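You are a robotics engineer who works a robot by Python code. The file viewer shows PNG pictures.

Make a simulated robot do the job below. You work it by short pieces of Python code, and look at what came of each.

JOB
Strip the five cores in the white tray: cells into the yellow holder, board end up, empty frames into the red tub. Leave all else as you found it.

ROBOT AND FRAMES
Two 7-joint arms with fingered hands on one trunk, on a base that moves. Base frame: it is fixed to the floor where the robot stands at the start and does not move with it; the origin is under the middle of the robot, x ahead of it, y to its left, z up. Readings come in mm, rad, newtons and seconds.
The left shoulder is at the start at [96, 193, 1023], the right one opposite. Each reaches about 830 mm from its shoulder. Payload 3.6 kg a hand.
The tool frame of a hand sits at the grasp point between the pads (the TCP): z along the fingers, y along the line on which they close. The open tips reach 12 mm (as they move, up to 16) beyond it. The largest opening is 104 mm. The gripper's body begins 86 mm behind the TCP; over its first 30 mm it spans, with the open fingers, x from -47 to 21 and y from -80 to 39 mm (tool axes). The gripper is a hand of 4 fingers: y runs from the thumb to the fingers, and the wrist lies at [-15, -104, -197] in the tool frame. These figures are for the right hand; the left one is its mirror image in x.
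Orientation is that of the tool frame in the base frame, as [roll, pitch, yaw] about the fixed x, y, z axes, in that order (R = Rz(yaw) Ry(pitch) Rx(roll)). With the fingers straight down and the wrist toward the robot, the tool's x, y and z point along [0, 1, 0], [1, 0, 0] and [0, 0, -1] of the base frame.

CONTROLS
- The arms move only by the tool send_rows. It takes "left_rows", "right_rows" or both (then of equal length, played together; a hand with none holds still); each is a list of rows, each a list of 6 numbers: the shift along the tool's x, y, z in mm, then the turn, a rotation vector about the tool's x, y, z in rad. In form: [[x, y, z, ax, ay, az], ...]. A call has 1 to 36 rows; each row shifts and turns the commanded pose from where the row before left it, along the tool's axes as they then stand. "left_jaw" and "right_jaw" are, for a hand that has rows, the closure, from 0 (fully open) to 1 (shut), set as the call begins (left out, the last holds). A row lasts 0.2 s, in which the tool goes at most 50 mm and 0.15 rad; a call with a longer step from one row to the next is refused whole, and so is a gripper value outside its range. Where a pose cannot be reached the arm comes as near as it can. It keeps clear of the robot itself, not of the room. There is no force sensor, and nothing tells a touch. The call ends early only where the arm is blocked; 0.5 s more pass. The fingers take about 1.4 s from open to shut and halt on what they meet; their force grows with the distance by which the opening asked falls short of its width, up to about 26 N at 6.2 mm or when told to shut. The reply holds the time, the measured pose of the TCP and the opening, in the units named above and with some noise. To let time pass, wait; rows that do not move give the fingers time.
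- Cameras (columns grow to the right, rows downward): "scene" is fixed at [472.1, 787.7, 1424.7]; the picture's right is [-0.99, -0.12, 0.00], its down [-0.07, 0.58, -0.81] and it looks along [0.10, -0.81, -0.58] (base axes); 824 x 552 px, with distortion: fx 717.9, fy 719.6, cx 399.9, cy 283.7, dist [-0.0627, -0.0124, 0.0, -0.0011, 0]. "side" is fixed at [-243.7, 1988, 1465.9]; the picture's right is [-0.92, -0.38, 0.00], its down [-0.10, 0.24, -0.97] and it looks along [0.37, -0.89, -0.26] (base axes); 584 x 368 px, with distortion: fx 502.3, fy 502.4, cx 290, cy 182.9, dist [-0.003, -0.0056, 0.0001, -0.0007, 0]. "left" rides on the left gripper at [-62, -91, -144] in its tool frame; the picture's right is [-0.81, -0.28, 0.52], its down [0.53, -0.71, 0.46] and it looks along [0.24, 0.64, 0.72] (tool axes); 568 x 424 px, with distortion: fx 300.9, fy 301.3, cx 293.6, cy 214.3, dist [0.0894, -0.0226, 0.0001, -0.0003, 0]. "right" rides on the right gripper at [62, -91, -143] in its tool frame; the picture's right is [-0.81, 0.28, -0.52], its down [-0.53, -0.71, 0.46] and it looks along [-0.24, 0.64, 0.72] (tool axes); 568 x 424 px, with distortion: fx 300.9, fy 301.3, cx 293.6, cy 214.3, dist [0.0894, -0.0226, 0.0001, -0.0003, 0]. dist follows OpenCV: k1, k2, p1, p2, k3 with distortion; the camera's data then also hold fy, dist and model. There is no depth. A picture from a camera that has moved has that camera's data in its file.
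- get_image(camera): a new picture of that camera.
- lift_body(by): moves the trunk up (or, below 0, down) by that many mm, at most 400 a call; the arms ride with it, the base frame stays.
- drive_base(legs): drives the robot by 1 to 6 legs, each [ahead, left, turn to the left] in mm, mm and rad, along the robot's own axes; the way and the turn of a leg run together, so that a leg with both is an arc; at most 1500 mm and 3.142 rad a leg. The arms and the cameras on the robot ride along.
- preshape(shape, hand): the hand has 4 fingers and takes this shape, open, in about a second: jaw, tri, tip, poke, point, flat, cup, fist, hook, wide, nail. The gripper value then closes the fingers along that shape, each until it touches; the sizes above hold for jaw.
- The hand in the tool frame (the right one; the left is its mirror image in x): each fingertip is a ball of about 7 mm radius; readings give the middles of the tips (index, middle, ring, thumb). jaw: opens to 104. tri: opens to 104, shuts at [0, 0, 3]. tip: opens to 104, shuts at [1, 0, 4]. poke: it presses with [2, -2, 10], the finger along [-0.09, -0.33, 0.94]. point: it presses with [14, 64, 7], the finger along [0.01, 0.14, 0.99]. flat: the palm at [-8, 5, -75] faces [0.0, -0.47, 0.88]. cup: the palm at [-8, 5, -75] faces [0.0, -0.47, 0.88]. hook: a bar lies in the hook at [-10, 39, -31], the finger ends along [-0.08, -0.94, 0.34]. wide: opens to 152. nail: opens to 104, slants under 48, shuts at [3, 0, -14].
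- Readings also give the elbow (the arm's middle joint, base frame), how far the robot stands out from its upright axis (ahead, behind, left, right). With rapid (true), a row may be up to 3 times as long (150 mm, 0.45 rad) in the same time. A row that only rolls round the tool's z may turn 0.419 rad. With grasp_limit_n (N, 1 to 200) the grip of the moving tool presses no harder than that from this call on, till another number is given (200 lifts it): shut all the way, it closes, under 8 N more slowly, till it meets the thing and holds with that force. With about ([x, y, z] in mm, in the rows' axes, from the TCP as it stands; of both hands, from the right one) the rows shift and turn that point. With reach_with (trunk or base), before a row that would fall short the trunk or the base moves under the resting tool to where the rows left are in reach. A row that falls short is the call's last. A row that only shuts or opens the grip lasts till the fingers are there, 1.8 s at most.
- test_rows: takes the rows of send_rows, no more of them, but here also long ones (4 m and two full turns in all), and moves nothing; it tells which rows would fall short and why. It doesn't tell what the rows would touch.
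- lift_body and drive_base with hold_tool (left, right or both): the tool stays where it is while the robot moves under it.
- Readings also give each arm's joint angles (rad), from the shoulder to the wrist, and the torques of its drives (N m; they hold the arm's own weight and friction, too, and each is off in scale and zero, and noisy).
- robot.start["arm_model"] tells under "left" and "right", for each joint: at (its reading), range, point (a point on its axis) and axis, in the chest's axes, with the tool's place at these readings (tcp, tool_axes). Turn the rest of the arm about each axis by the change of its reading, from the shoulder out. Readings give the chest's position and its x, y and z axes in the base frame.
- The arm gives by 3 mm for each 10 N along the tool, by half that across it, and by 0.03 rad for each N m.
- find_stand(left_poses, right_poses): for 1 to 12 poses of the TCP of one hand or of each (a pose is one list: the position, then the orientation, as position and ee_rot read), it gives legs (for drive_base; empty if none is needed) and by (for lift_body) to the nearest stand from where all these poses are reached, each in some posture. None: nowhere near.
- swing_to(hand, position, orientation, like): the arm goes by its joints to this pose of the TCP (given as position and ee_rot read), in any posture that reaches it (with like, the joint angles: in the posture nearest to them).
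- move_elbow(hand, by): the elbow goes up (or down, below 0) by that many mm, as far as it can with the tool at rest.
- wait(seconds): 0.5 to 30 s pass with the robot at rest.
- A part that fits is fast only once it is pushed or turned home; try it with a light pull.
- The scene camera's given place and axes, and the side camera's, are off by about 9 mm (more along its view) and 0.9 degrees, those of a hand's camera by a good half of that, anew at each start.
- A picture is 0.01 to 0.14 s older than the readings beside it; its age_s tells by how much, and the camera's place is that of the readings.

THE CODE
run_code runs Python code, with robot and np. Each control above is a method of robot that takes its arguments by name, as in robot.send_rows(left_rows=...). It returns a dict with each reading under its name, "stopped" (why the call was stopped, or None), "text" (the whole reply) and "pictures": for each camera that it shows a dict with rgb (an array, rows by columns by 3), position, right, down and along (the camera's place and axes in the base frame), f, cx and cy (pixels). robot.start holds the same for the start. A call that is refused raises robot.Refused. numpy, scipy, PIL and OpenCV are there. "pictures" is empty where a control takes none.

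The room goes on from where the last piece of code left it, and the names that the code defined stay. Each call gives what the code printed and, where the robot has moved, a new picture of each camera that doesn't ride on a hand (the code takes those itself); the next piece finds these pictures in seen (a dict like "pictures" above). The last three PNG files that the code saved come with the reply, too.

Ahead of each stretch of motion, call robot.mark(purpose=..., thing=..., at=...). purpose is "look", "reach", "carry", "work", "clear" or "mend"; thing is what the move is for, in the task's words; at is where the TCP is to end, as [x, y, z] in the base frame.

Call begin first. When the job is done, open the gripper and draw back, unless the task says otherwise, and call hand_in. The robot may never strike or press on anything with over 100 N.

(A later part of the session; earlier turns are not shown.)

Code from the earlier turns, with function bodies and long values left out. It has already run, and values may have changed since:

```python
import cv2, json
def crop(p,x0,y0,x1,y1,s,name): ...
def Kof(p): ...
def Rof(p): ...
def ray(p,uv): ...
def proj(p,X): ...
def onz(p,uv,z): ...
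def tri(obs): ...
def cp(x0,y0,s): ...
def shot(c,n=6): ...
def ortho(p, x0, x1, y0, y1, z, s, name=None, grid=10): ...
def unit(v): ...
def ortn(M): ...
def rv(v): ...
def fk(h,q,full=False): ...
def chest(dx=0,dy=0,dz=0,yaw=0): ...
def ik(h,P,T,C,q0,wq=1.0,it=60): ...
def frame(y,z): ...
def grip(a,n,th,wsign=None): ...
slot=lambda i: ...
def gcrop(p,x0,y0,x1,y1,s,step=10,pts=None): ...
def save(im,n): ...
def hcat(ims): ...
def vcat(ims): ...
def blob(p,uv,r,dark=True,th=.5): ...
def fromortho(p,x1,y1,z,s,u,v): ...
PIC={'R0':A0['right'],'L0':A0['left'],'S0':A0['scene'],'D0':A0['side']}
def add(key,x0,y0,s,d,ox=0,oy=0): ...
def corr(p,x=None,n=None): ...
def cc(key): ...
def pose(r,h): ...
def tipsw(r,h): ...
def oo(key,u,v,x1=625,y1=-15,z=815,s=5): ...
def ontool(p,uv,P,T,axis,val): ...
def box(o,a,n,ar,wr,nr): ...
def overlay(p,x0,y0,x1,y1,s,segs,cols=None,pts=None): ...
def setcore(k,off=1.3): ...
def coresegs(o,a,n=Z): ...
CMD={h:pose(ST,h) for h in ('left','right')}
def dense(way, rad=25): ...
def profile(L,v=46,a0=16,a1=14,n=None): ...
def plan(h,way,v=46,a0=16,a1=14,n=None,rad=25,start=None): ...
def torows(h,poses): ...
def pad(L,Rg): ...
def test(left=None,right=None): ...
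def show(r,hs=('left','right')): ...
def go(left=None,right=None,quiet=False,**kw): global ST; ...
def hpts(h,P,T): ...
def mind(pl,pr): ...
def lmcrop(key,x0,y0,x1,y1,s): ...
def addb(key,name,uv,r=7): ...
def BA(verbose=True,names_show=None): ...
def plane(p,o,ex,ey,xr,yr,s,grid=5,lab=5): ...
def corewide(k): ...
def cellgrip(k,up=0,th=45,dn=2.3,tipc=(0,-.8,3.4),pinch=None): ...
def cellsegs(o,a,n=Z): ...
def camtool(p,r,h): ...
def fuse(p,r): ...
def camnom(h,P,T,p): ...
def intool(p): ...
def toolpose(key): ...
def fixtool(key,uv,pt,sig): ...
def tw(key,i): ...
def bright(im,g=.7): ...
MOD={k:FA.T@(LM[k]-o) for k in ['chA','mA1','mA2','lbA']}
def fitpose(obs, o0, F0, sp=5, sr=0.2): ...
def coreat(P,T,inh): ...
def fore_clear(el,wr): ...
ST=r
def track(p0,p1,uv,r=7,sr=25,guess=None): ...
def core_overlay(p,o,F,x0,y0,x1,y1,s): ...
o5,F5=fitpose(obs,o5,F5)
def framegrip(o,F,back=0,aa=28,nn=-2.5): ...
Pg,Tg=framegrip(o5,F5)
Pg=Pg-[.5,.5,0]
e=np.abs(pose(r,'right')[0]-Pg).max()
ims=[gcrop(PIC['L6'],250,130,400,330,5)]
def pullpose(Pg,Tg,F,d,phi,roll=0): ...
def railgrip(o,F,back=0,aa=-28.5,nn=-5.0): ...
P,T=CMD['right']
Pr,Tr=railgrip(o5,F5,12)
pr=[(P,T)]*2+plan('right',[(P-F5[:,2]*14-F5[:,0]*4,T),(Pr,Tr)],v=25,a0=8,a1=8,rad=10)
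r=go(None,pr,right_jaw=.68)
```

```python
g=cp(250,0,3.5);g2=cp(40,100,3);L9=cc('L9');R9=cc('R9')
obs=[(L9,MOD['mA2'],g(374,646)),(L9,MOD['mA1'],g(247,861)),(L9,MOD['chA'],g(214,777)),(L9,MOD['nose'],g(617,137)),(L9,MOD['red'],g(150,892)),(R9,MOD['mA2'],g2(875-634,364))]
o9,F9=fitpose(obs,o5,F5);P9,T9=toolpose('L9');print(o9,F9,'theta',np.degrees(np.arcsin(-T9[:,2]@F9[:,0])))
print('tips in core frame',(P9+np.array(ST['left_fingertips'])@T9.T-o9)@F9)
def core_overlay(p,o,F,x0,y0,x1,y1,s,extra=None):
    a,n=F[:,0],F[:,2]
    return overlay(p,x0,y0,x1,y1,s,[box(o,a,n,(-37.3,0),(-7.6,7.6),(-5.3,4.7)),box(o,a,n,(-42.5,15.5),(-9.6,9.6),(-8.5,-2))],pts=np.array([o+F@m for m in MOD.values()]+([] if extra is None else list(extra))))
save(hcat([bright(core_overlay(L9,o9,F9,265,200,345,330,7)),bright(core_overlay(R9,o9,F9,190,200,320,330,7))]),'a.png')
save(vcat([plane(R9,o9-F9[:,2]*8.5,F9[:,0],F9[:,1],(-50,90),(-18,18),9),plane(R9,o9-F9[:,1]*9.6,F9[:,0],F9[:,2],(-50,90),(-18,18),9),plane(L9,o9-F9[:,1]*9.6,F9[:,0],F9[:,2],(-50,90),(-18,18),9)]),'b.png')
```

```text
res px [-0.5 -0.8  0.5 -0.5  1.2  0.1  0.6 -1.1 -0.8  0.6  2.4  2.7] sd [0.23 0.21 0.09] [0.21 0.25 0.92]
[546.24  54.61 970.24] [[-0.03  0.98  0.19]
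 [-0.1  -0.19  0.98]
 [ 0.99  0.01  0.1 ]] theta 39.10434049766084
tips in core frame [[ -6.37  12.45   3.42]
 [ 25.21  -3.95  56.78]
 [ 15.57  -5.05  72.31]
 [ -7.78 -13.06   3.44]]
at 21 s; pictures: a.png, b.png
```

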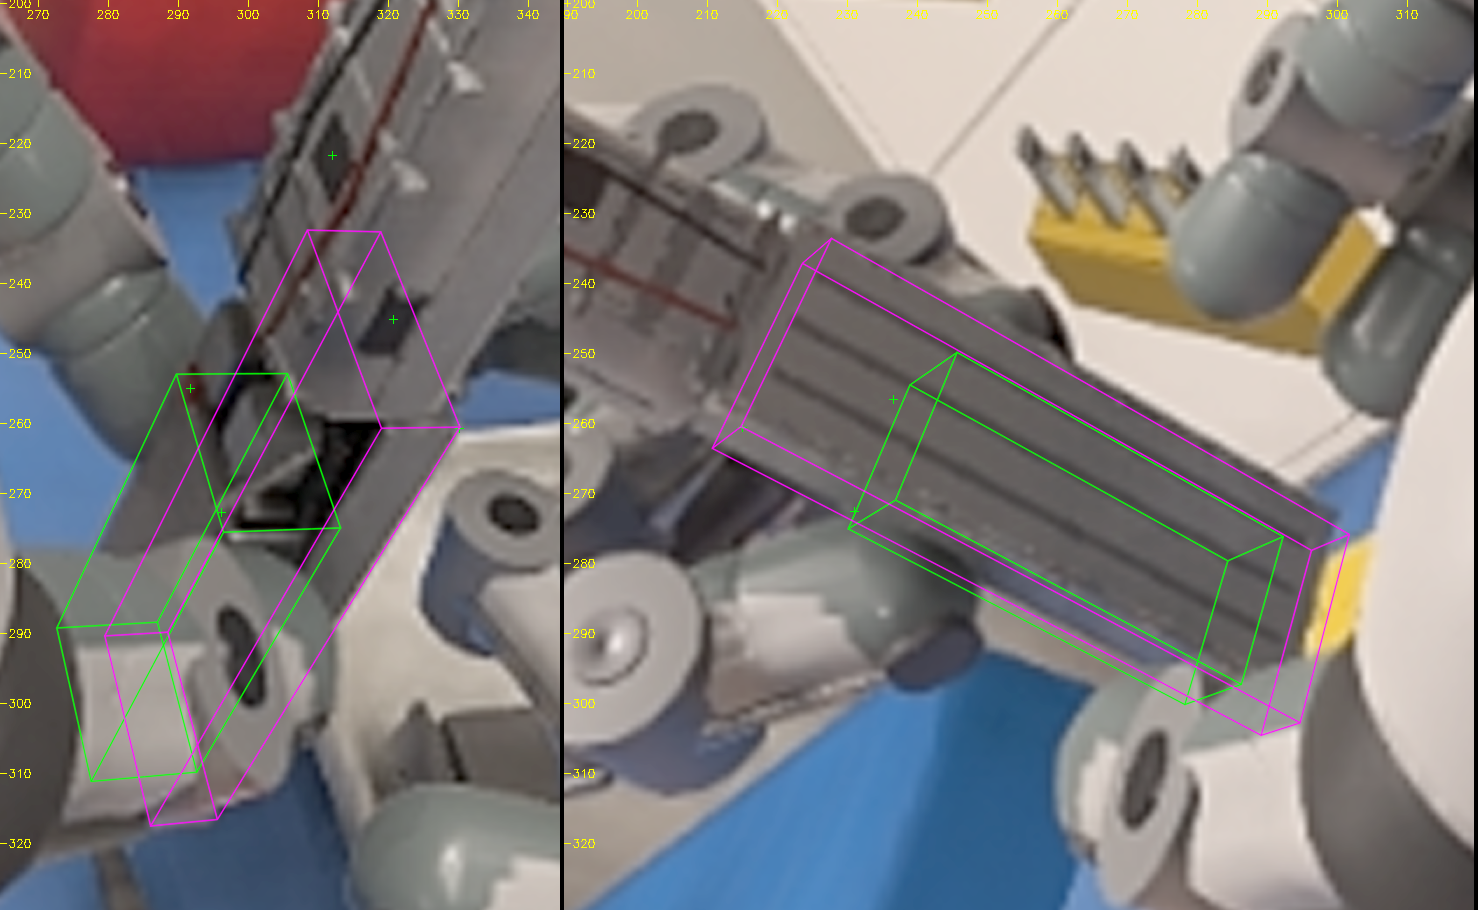

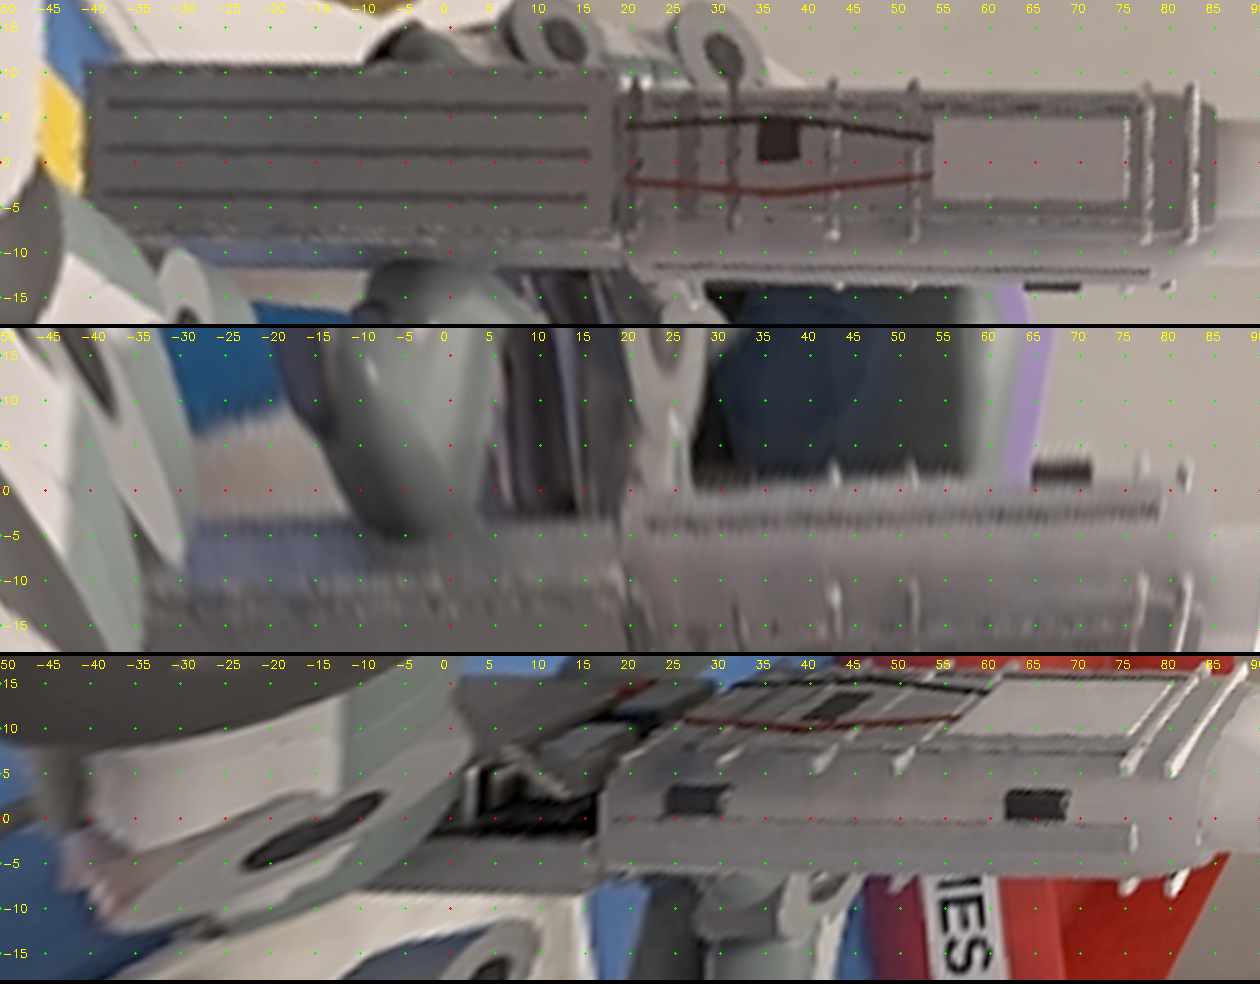

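```python
def balls(im,p,x0,y0,s,Cs,rad=7.2,col=(255,255,0)):
    for c in Cs:
        d=unit(c-p['position']);e1=unit(np.cross(d,[.3,.2,1]));e2=np.cross(d,e1);t=np.linspace(0,2*np.pi,40)
        uv=(proj(p,c+rad*(np.outer(np.cos(t),e1)+np.outer(np.sin(t),e2)))-[x0-.5,y0-.5])*s-.5
        if np.abs(uv).max()<1e4:cv2.polylines(im,[np.round(uv*16).astype(np.int32)],False,col,1,cv2.LINE_AA,4)
    return im
def tipsat(key,r=None):
    P,T=toolpose(key);h=PIC[key]['cam'];return P+np.array((r or PIC[key]['rd'])[h+'_fingertips'])@T.T
tl,tr=tipsat('L9'),tipsat('R9');al=np.vstack([tl[[0,3]],tr[[0,1,3]]])
save(hcat([balls(bright(gcrop(PIC['L9'],265,230,360,350,7)),L9,265,230,7,al),balls(bright(gcrop(PIC['R9'],215,210,325,330,7)),R9,215,210,7,al)]),'a.png')
print(toolpose('L9')[0]-CMD['left'][0],toolpose('R9')[0]-CMD['right'][0])
```

```text
[-1.84  0.43 -0.01] [ 0.26 -0.01 -0.64]
at 21 s; pictures: a.png
```

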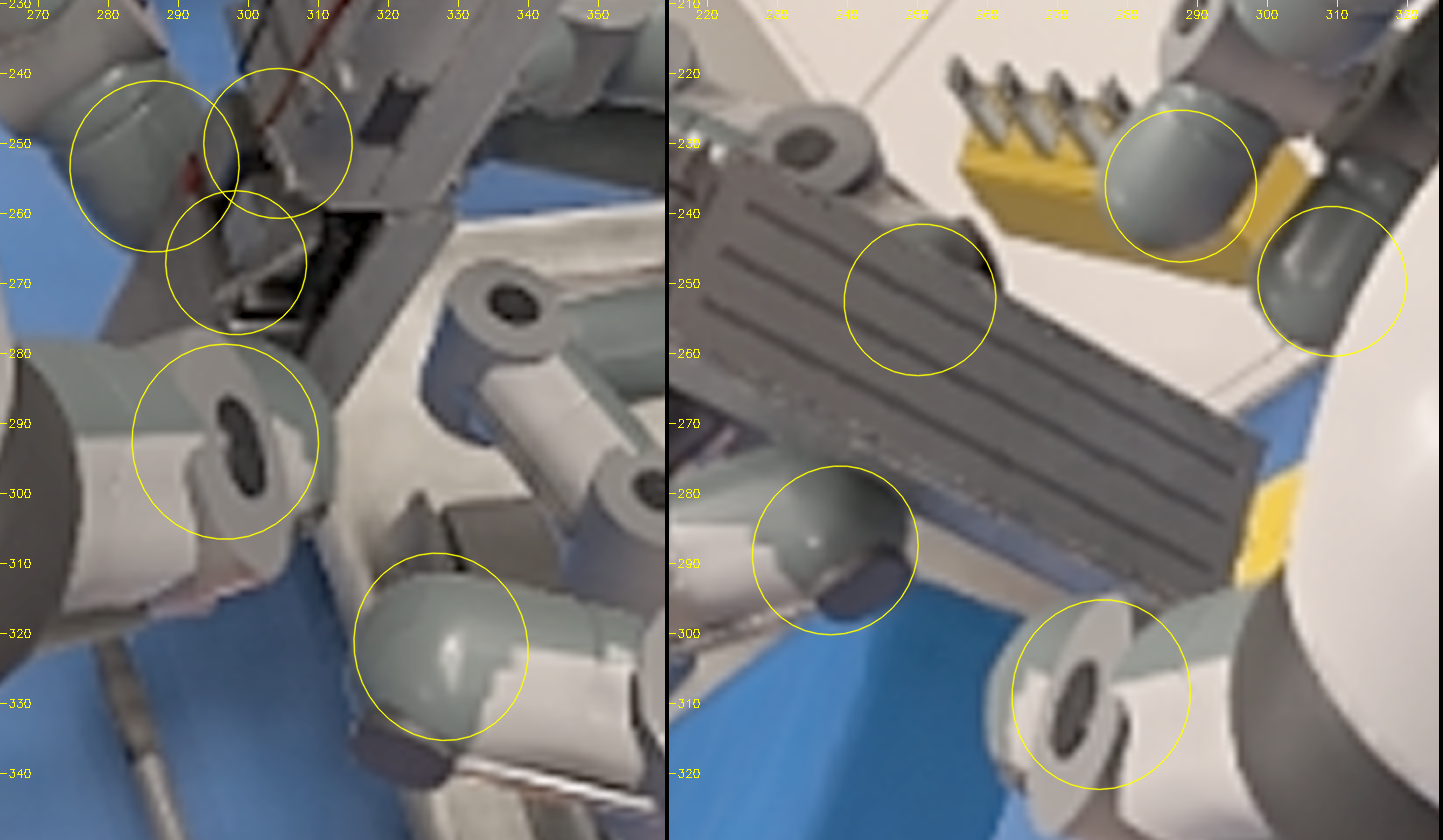

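```python
dR=toolpose('R9')[0]-CMD['right'][0]
Pg,Tg=railgrip(o9+F9@[1.6,.9,0],F9,aa=-28.3,nn=-4.8);Pg=Pg-dR
r=go(None,plan('right',[(Pg,Tg)],v=10,a0=6,a1=4))
PIC['R10']=fuse(shot('right',3),r);ims=[bright(gcrop(PIC['R10'],215,200,325,330,6))]
if not r['stopped'] and np.abs(pose(r,'right')[0]-Pg).max()<3:
    r=go(None,[CMD['right']],right_jaw=1.0);show(r,['left'])
    PIC['L11']=fuse(shot('left'),r);PIC['R11']=fuse(shot('right'),r)
    ims.append(bright(gcrop(PIC['R11'],215,200,325,330,6)))
    save(hcat([bright(gcrop(PIC[k],265,200,360,350,7)) for k in ('L9','L11')]),'b.png')
save(hcat(ims),'a.png')
```

```text
right P [547.   49.4 942. ] err [ 0.16  0.7  -1.48] rot err [1. 3. 1.] w 33.9 tips [[9.1, 23.9, 3.9], [-8.8, 23.8, 3.8], [-24.8, -7.1, -55.0], [0.2, -23.9, 3.5]] 
   q [2.204, 0.749, -1.97, 2.142, 2.433, 0.805, 0.623] tq [12.77, -0.8, 7.85, 1.72, -0.53, 0.58, -0.02] elbow [342.5, -385.1, 1005.6]
t 22.8 stopped None chest [81.4, -0.1, 1033.2]
right P [547.4  48.9 941.9] err [ 0.56  0.2  -1.58] rot err [1. 4. 0.] w 14.8 tips [[8.9, 13.6, 5.8], [-7.2, 13.7, 4.4], [-24.8, -7.1, -55.0], [-0.2, -17.8, 3.5]] 
   q [2.204, 0.75, -1.97, 2.142, 2.433, 0.805, 0.625] tq [13.33, -0.77, 7.91, 2.44, -0.91, 0.1, -0.01] elbow [344.7, -386.1, 1007.2]
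t 24.1 stopped None chest [81.4, -0.1, 1033.2]
left P [548.1  60.9 965.1] err [-1.9  0.9  0.1] rot err [-2. -2.  2.] w 14.5 tips [[-0.1, 10.6, 2.4], [8.3, -3.4, -59.2], [25.6, -2.9, -65.5], [-0.2, -13.9, 1.6]] 
   q [2.094, 0.997, -1.192, 1.988, 1.524, -0.867, 1.127] tq [12.13, 0.7, 6.52, 0.18, -0.16, 1.12, 0.13] elbow [290.5, 441.5, 1009.8]
t 24.1 stopped None chest [81.4, -0.1, 1033.2]
at 24 s; pictures: scene, side, b.png, a.png
```

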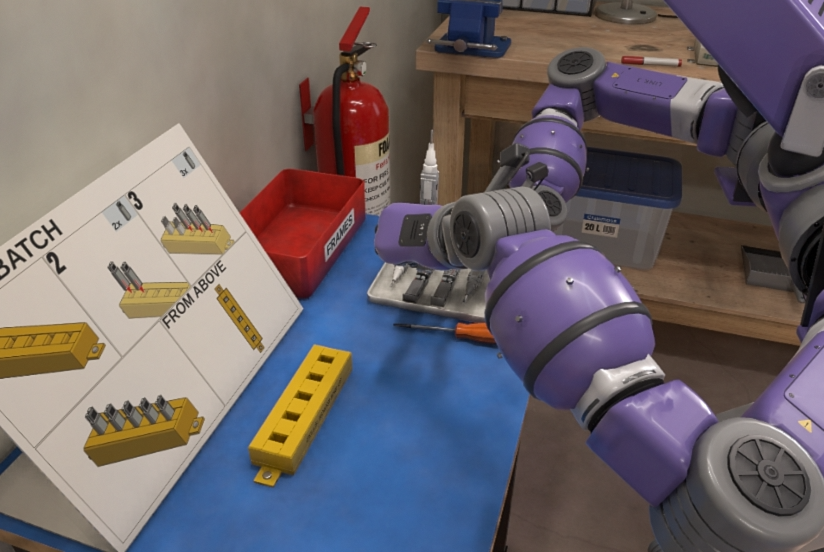

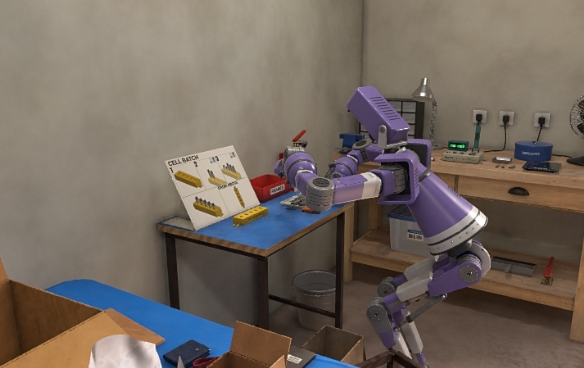

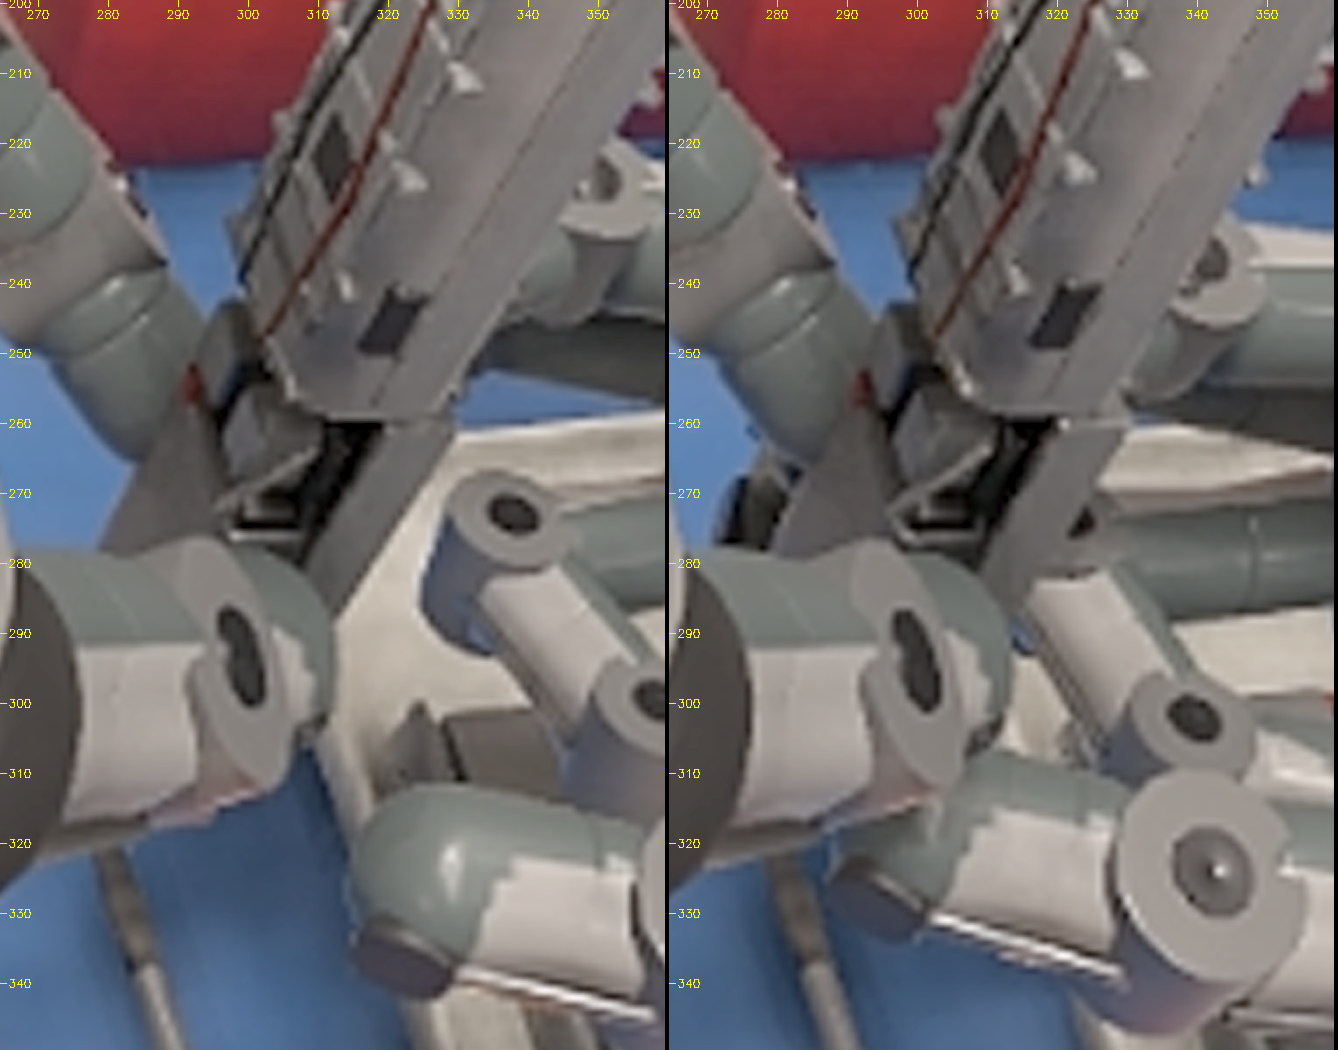

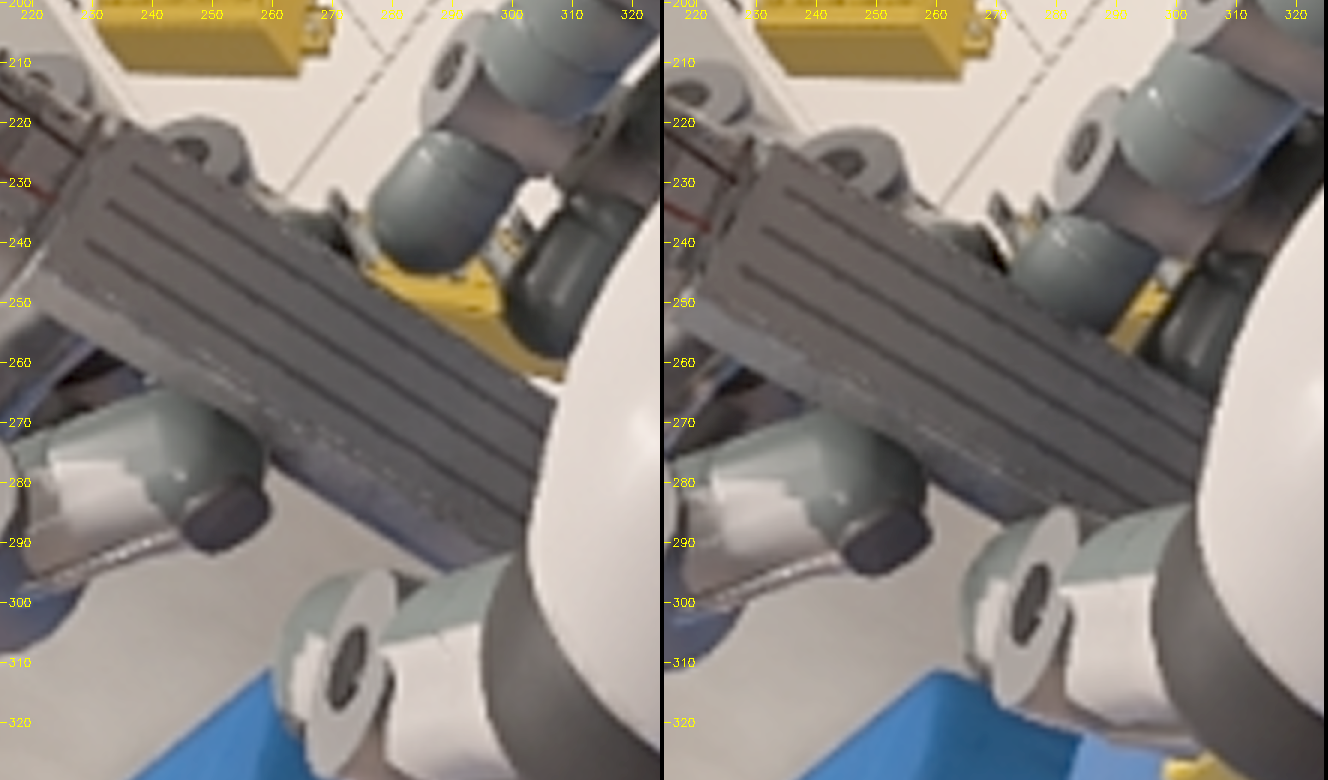

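```python
robot.mark(purpose='work',thing='pull the frame off the first cell',at=[float(x) for x in Pg-F9[:,2]*20])
PC=np.array([-.6,-1.4,2.7])
def swing(P,T,F,phi,pc=PC):
    c=P+T@pc;R=rv(F[:,1]*phi);return (c+R@(P-c),R@T)
PL0,TL0=CMD['left'];ph=np.radians(29)
pl=[swing(PL0,TL0,F9,ph*s) for s in (.1,.28,.5,.72,.9,1)];test(pl)
r=go(pl);show(r,['right'])
PIC['L12']=fuse(shot('left'),r);PIC['R12']=fuse(shot('right'),r)
save(hcat([bright(gcrop(PIC['L12'],130,0,380,360,3)),bright(gcrop(PIC['R12'],0,60,340,360,2.6))]),'a.png')
save(gcrop(shot('scene'),340,60,600,300,4),'b.png')
```

```text
6 rows: every row is in reach
left fingertips at the last pose, as now bent (base frame): [[560.0, 55.0, 964.0], [548.0, 83.0, 1021.0], [550.0, 101.0, 1023.0], [536.0, 61.0, 964.0]]
left P [549.4  59.4 966.6] err [-0.4   0.41  0.63] rot err [ 4. -0.  5.] w 13.9 tips [[-2.5, 10.2, 2.9], [8.3, -3.4, -59.2], [25.6, -2.9, -65.5], [-0.5, -14.0, 2.5]] 
   q [2.339, 0.791, -1.312, 1.981, 1.312, -1.3, 1.161] tq [13.29, 0.11, 6.13, -1.28, -0.86, 0.23, 0.05] elbow [328.4, 396.4, 1061.4]
t 25.8 stopped None chest [80.0, 0.6, 1035.4]
right P [546.6  50.8 943.8] err [-0.24  2.1   0.32] rot err [2. 6. 2.] w 12.5 tips [[7.0, 14.2, 4.0], [-7.4, 13.2, 4.4], [-25.0, -4.7, -65.1], [0.5, -15.1, 2.0]] 
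   q [2.196, 0.745, -1.97, 2.135, 2.428, 0.805, 0.628] tq [14.14, -0.46, 7.96, 2.5, -0.82, 0.47, -0.04] elbow [341.7, -382.4, 1009.0]
t 25.8 stopped None chest [80.0, 0.6, 1035.4]
at 26 s; pictures: scene, side, a.png, b.png
```

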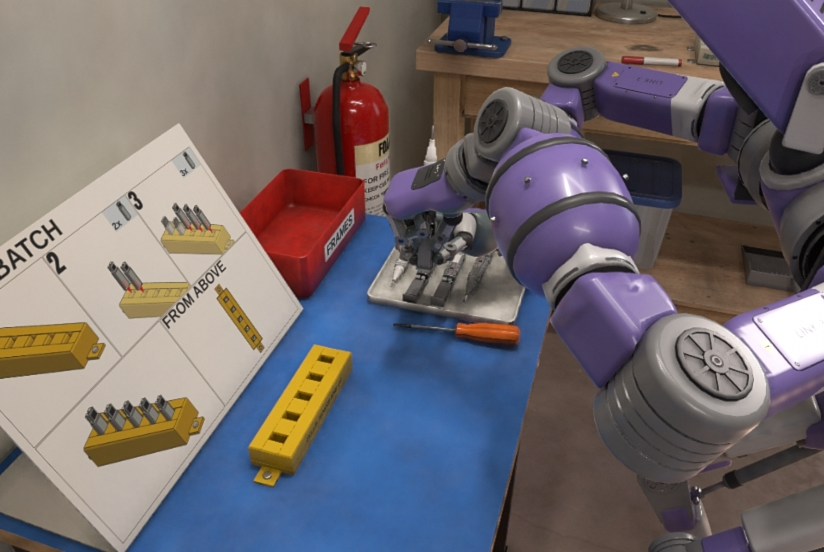

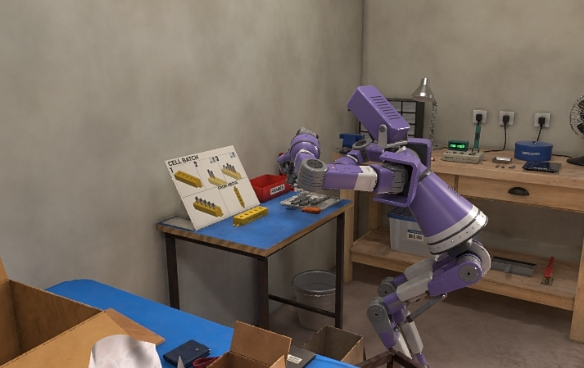

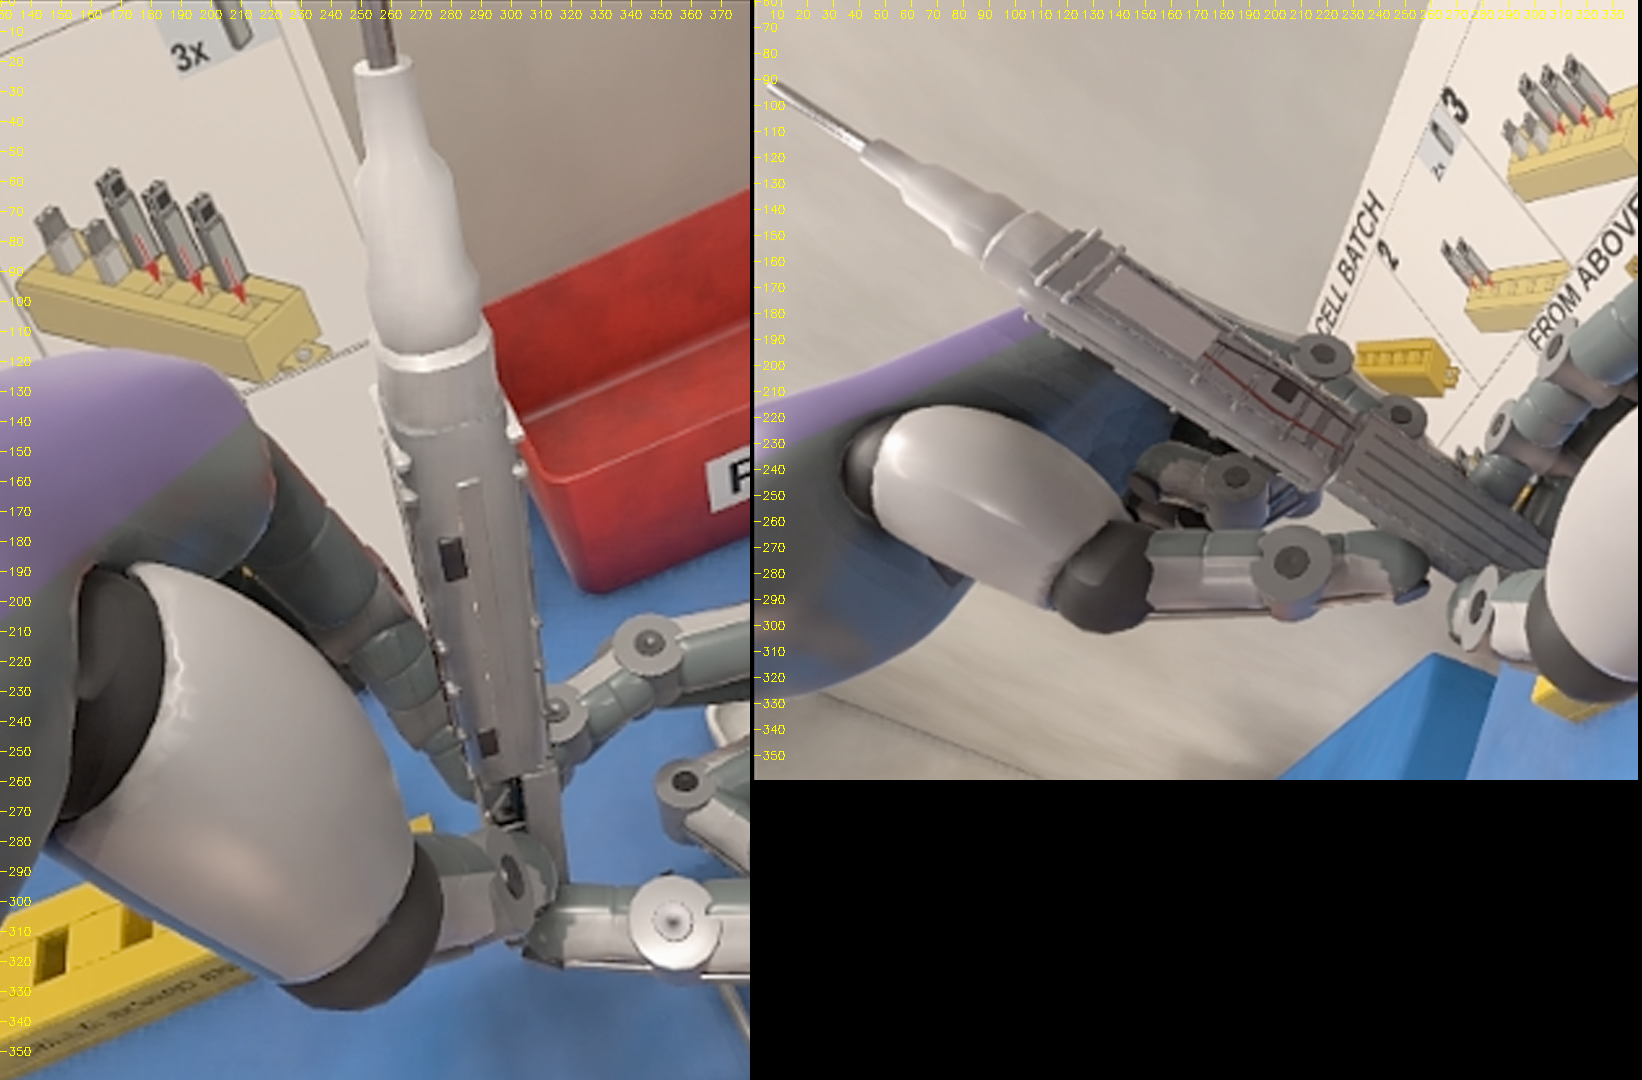

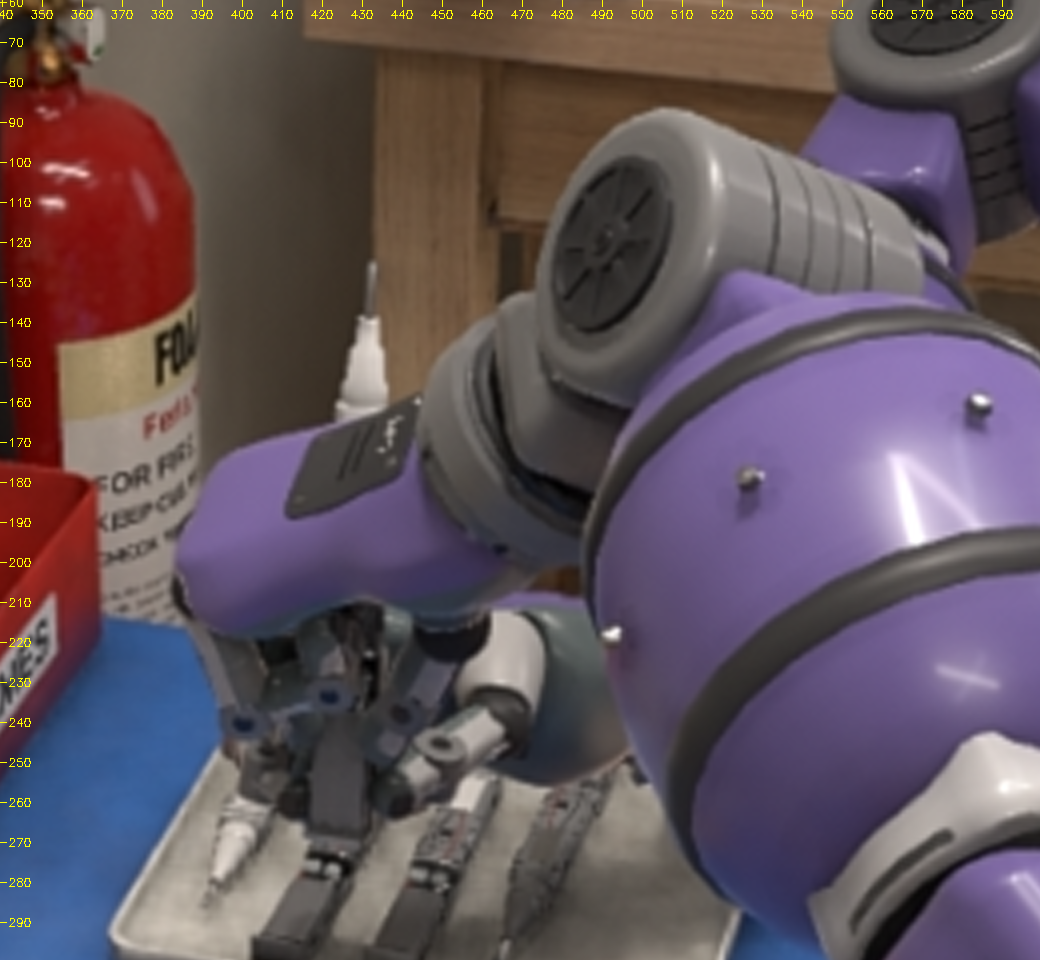

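```python
g=cp(130,0,3);g2=cp(0,60,2.6);L12=cc('L12');R12=cc('R12')
obs=[(L12,MOD['mA2'],g(453,558)),(L12,MOD['mA1'],g(488,742)),(L12,MOD['nose'],g(382,64)),(L12,MOD['railend'],g(555,775)),(R12,MOD['nose'],g2(868-754,150))]
o12,F12=fitpose(obs,o9,F9,2,.05);P12,T12=toolpose('L12');print(o12,F12,'theta',np.degrees(np.arcsin(-T12[:,2]@F12[:,0])))
print('tips in core frame',(P12+np.array(ST['left_fingertips'])@T12.T-o12)@F12, (tipsat('R12')-o12)@F12)
for aa in (50,70,80,90,100): print(aa,T12.T@(o12+F12@[aa,0,6.5]-P12))
segs=[[(P12+T12@[x,y,-60],P12+T12@[x,y,-120]) for y in (-10,0,10)] for x in (-21,-15,-9)]
pts_=np.array([P12+T12@[x,y,z] for x in(-21,) for y in (-10,0,10) for z in (-70,-80,-90,-100)])
save(hcat([bright(overlay(L12,110,90,320,280,4,segs,pts=pts_)),bright(overlay(R12,20,130,220,290,4,segs,pts=pts_))]),'a.png')
```

```text
res px [-0.6  1.2 -0.9  0.7  1.2 -2.5  1.2 -1.2  1.6  3.4] sd [0.22 0.32 0.1 ] [0.14 0.21 1.13]
[546.85  53.42 971.51] [[-0.03  0.98  0.2 ]
 [-0.18 -0.2   0.96]
 [ 0.98 -0.01  0.18]] theta 63.65592840795146
tips in core frame [[ -7.34  11.76   2.82]
 [ 43.07  -5.44  39.17]
 [ 41.07  -5.79  57.48]
 [ -8.7  -12.48   3.57]] [[-20.54  14.62  -2.77]
 [-34.93  13.72  -3.55]
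 [-46.94  -2.96 -74.53]
 [-27.02 -14.6   -5.76]]
50 [-24.21   0.63 -50.73]
70 [-33.06   1.32 -68.65]
80 [-37.49   1.66 -77.62]
90 [-41.91   2.01 -86.58]
100 [-46.33   2.35 -95.54]
at 26 s; pictures: a.png
```

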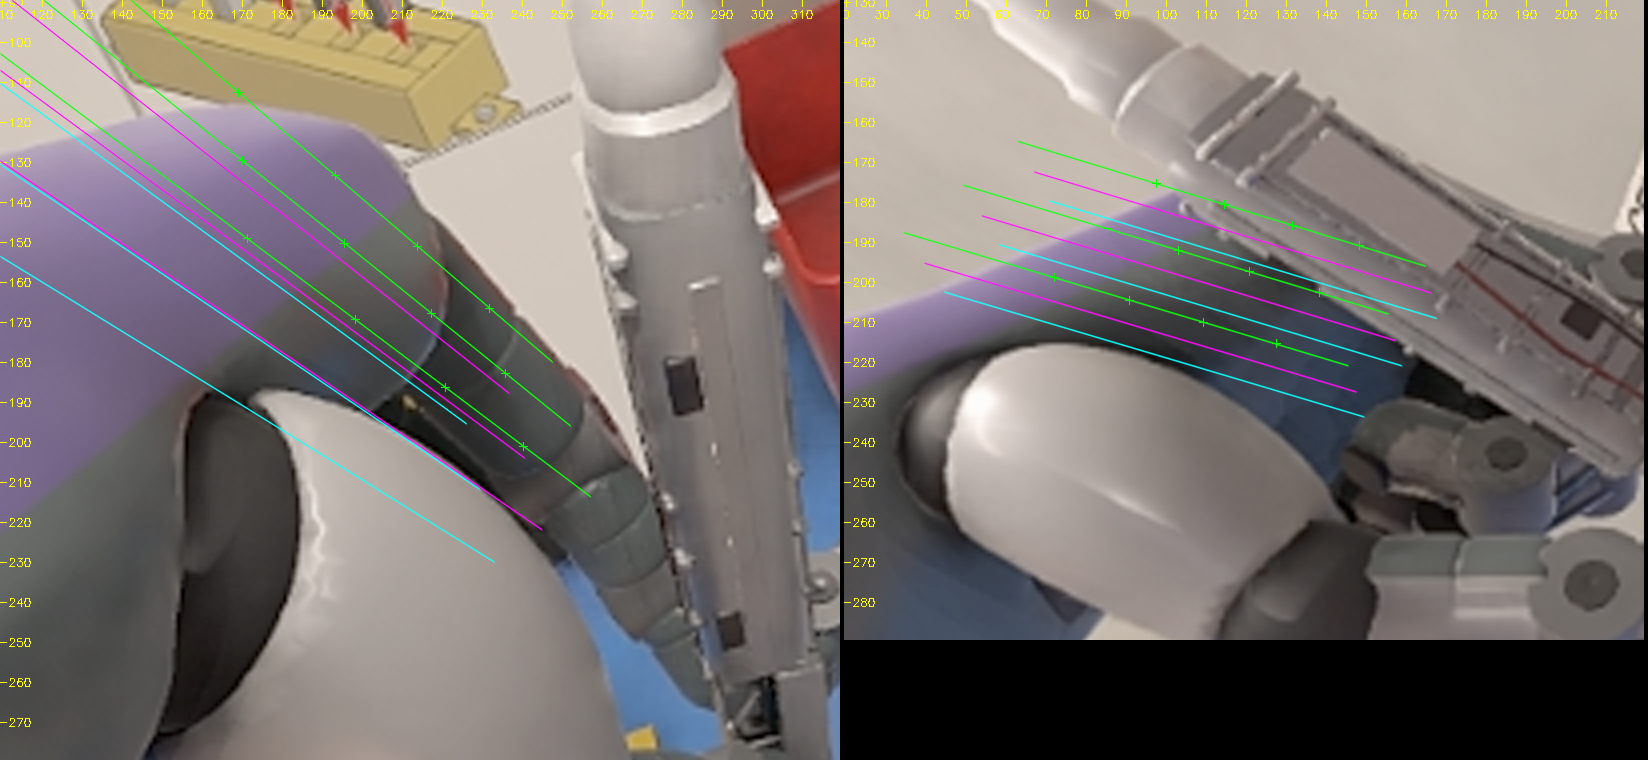

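```python
pl=[swing(PL0,TL0,F9,np.radians(29+12*s)) for s in (.3,.7,1)]
Pg,Tg=CMD['right'];nn=F12[:,2]
pr=[(Pg,Tg)]*3+[(Pg-nn*d,Tg) for d in (2,4,6)]
r=go(pl,pr)
PIC['L13']=fuse(shot('left'),r);PIC['R13']=fuse(shot('right'),r)
save(hcat([bright(gcrop(PIC['L13'],130,0,380,360,3)),bright(gcrop(PIC['R13'],0,60,340,360,2.6))]),'a.png')
save(hcat([bright(gcrop(PIC[k],260,220,350,340,8)) for k in ('L12','L13')]),'b.png')
```

```text
left P [549.7  56.6 965.8] err [ 0.01 -1.86 -0.39] rot err [-2.  2. -1.] w 12.8 tips [[-0.1, 9.8, 3.0], [8.3, -3.4, -59.2], [25.6, -2.9, -65.5], [-1.5, -12.4, 2.0]] 
   q [2.412, 0.684, -1.368, 1.963, 1.253, -1.454, 1.141] tq [13.31, 1.76, 5.79, -2.47, -1.5, -0.58, -0.06] elbow [350.9, 368.9, 1080.6]
right P [546.2  45.8 941.7] err [ 0.56  2.88 -0.69] rot err [0. 7. 3.] w 12.6 tips [[9.0, 14.1, 4.2], [-10.9, 12.5, 3.3], [-25.1, -4.6, -66.6], [0.5, -15.1, 2.0]] 
   q [2.192, 0.759, -1.97, 2.14, 2.412, 0.796, 0.635] tq [12.35, 1.62, 6.99, 1.78, -0.65, 0.67, 0.06] elbow [341.4, -386.8, 1007.8]
t 27.4 stopped None chest [79.9, 0.5, 1035.4]
at 27 s; pictures: scene, side, a.png, b.png
```

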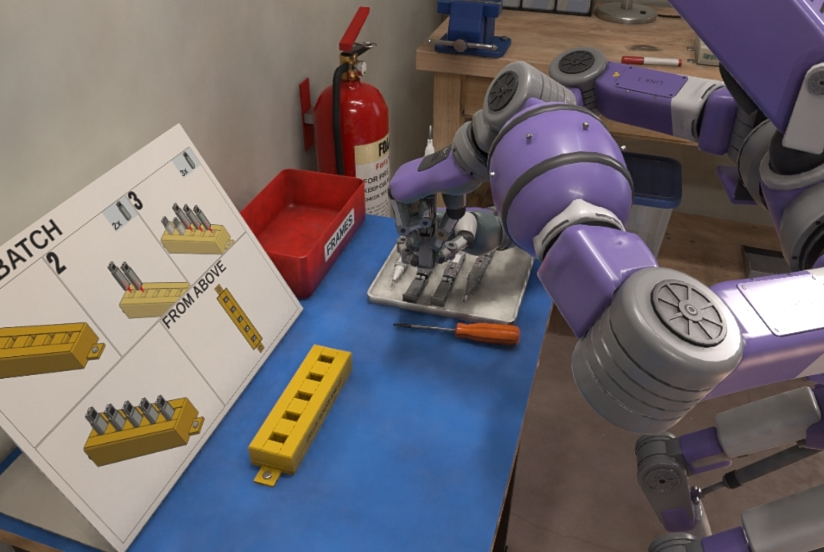

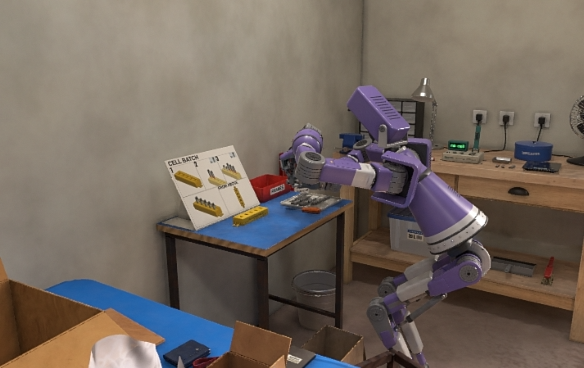

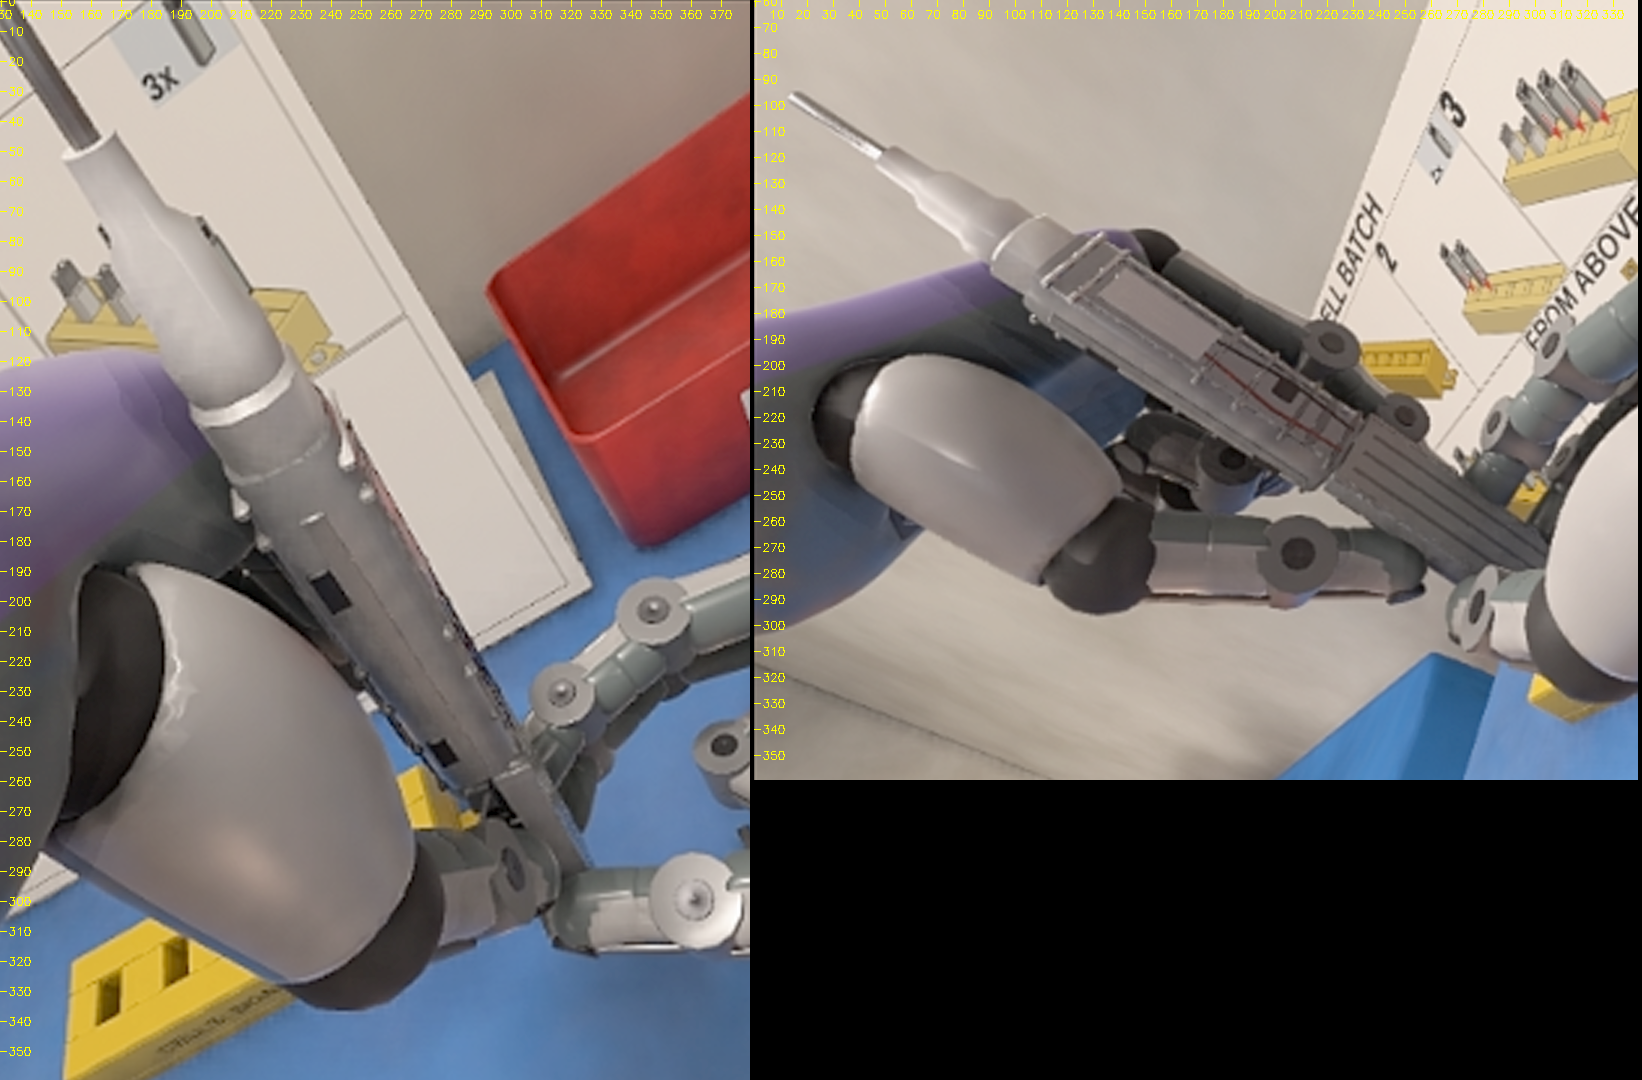

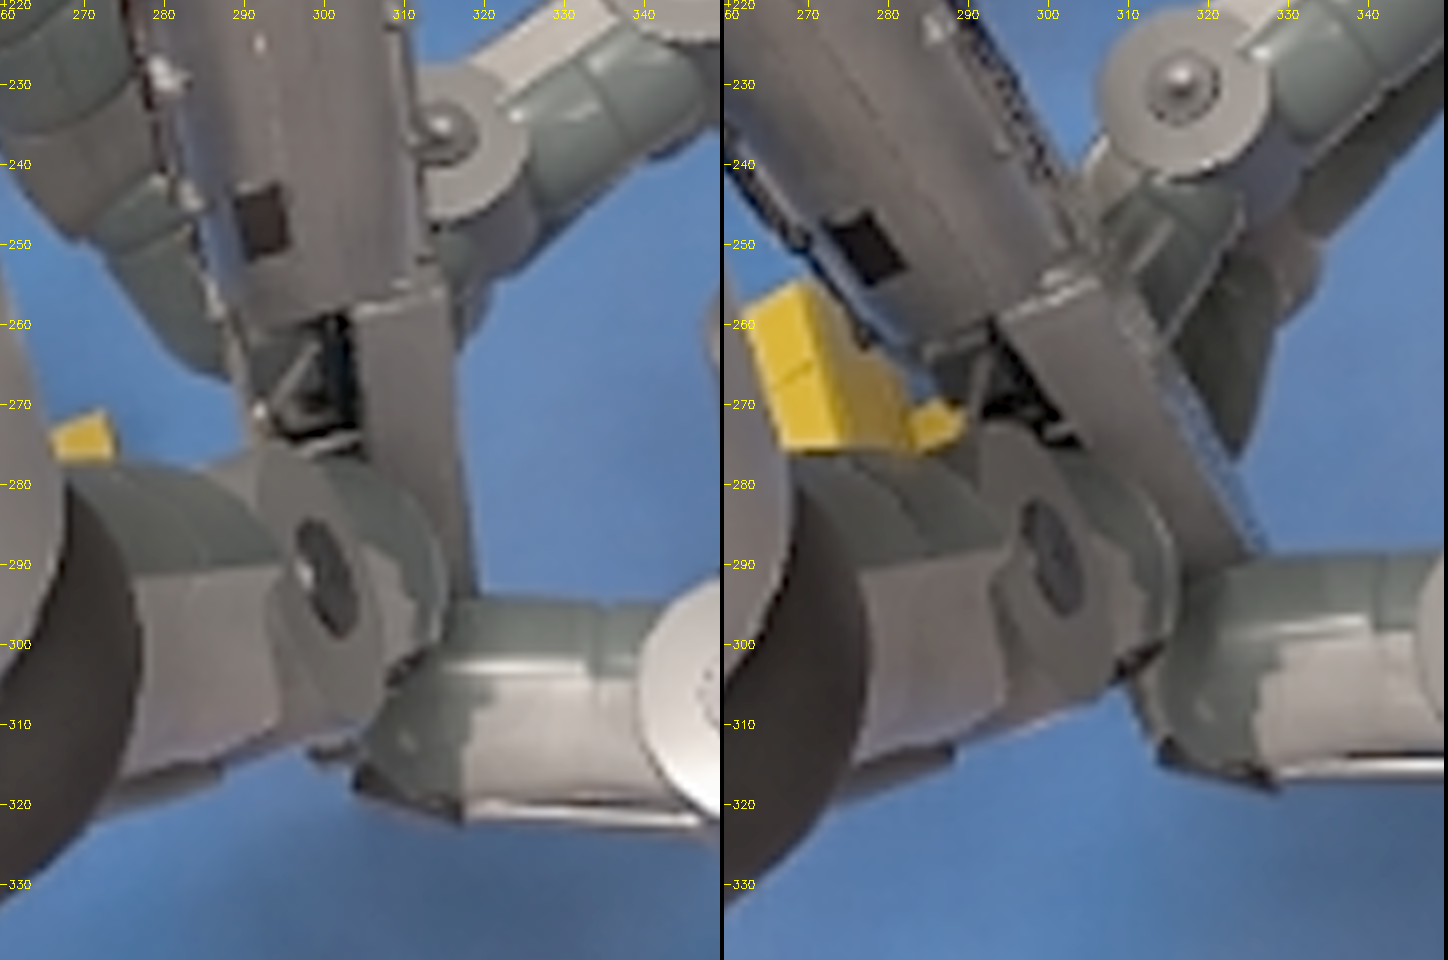

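```python
r=go(None,[(Pg-nn*d,Tg) for d in (8.5,11)]);show(r,['left'])
PIC['L14']=fuse(shot('left'),r);PIC['R14']=fuse(shot('right'),r)
save(hcat([bright(gcrop(PIC['L14'],130,0,380,360,3)),bright(gcrop(PIC['R14'],0,60,340,360,2.6))]),'a.png')
save(hcat([bright(gcrop(PIC[k],260,220,350,340,8)) for k in ('L13','L14')]),'b.png')
```

```text
right P [544.8  38.7 940.5] err [ 0.15  0.59 -0.98] rot err [-2.  7.  3.] w 12.6 tips [[9.4, 14.1, 4.5], [-10.9, 12.5, 3.3], [-25.1, -4.6, -66.6], [-0.2, -15.7, 2.8]] 
   q [2.189, 0.785, -1.972, 2.149, 2.396, 0.785, 0.641] tq [12.72, 0.02, 7.63, 1.74, -0.74, 0.57, 0.04] elbow [334.5, -397.4, 1010.7]
t 28.2 stopped None chest [79.9, 0.6, 1035.4]
left P [550.1  59.1 967. ] err [0.41 0.64 0.81] rot err [-2.  2.  0.] w 12.7 tips [[-2.5, 1.7, -0.4], [8.3, -3.4, -59.2], [25.6, -2.9, -65.5], [-1.5, -6.4, -0.7]] 
   q [2.412, 0.688, -1.368, 1.96, 1.253, -1.456, 1.138] tq [13.96, -0.35, 6.55, -1.24, -0.46, 0.39, 0.12] elbow [350.9, 368.9, 1080.6]
t 28.2 stopped None chest [79.9, 0.6, 1035.4]
at 29 s; pictures: scene, side, a.png, b.png
```

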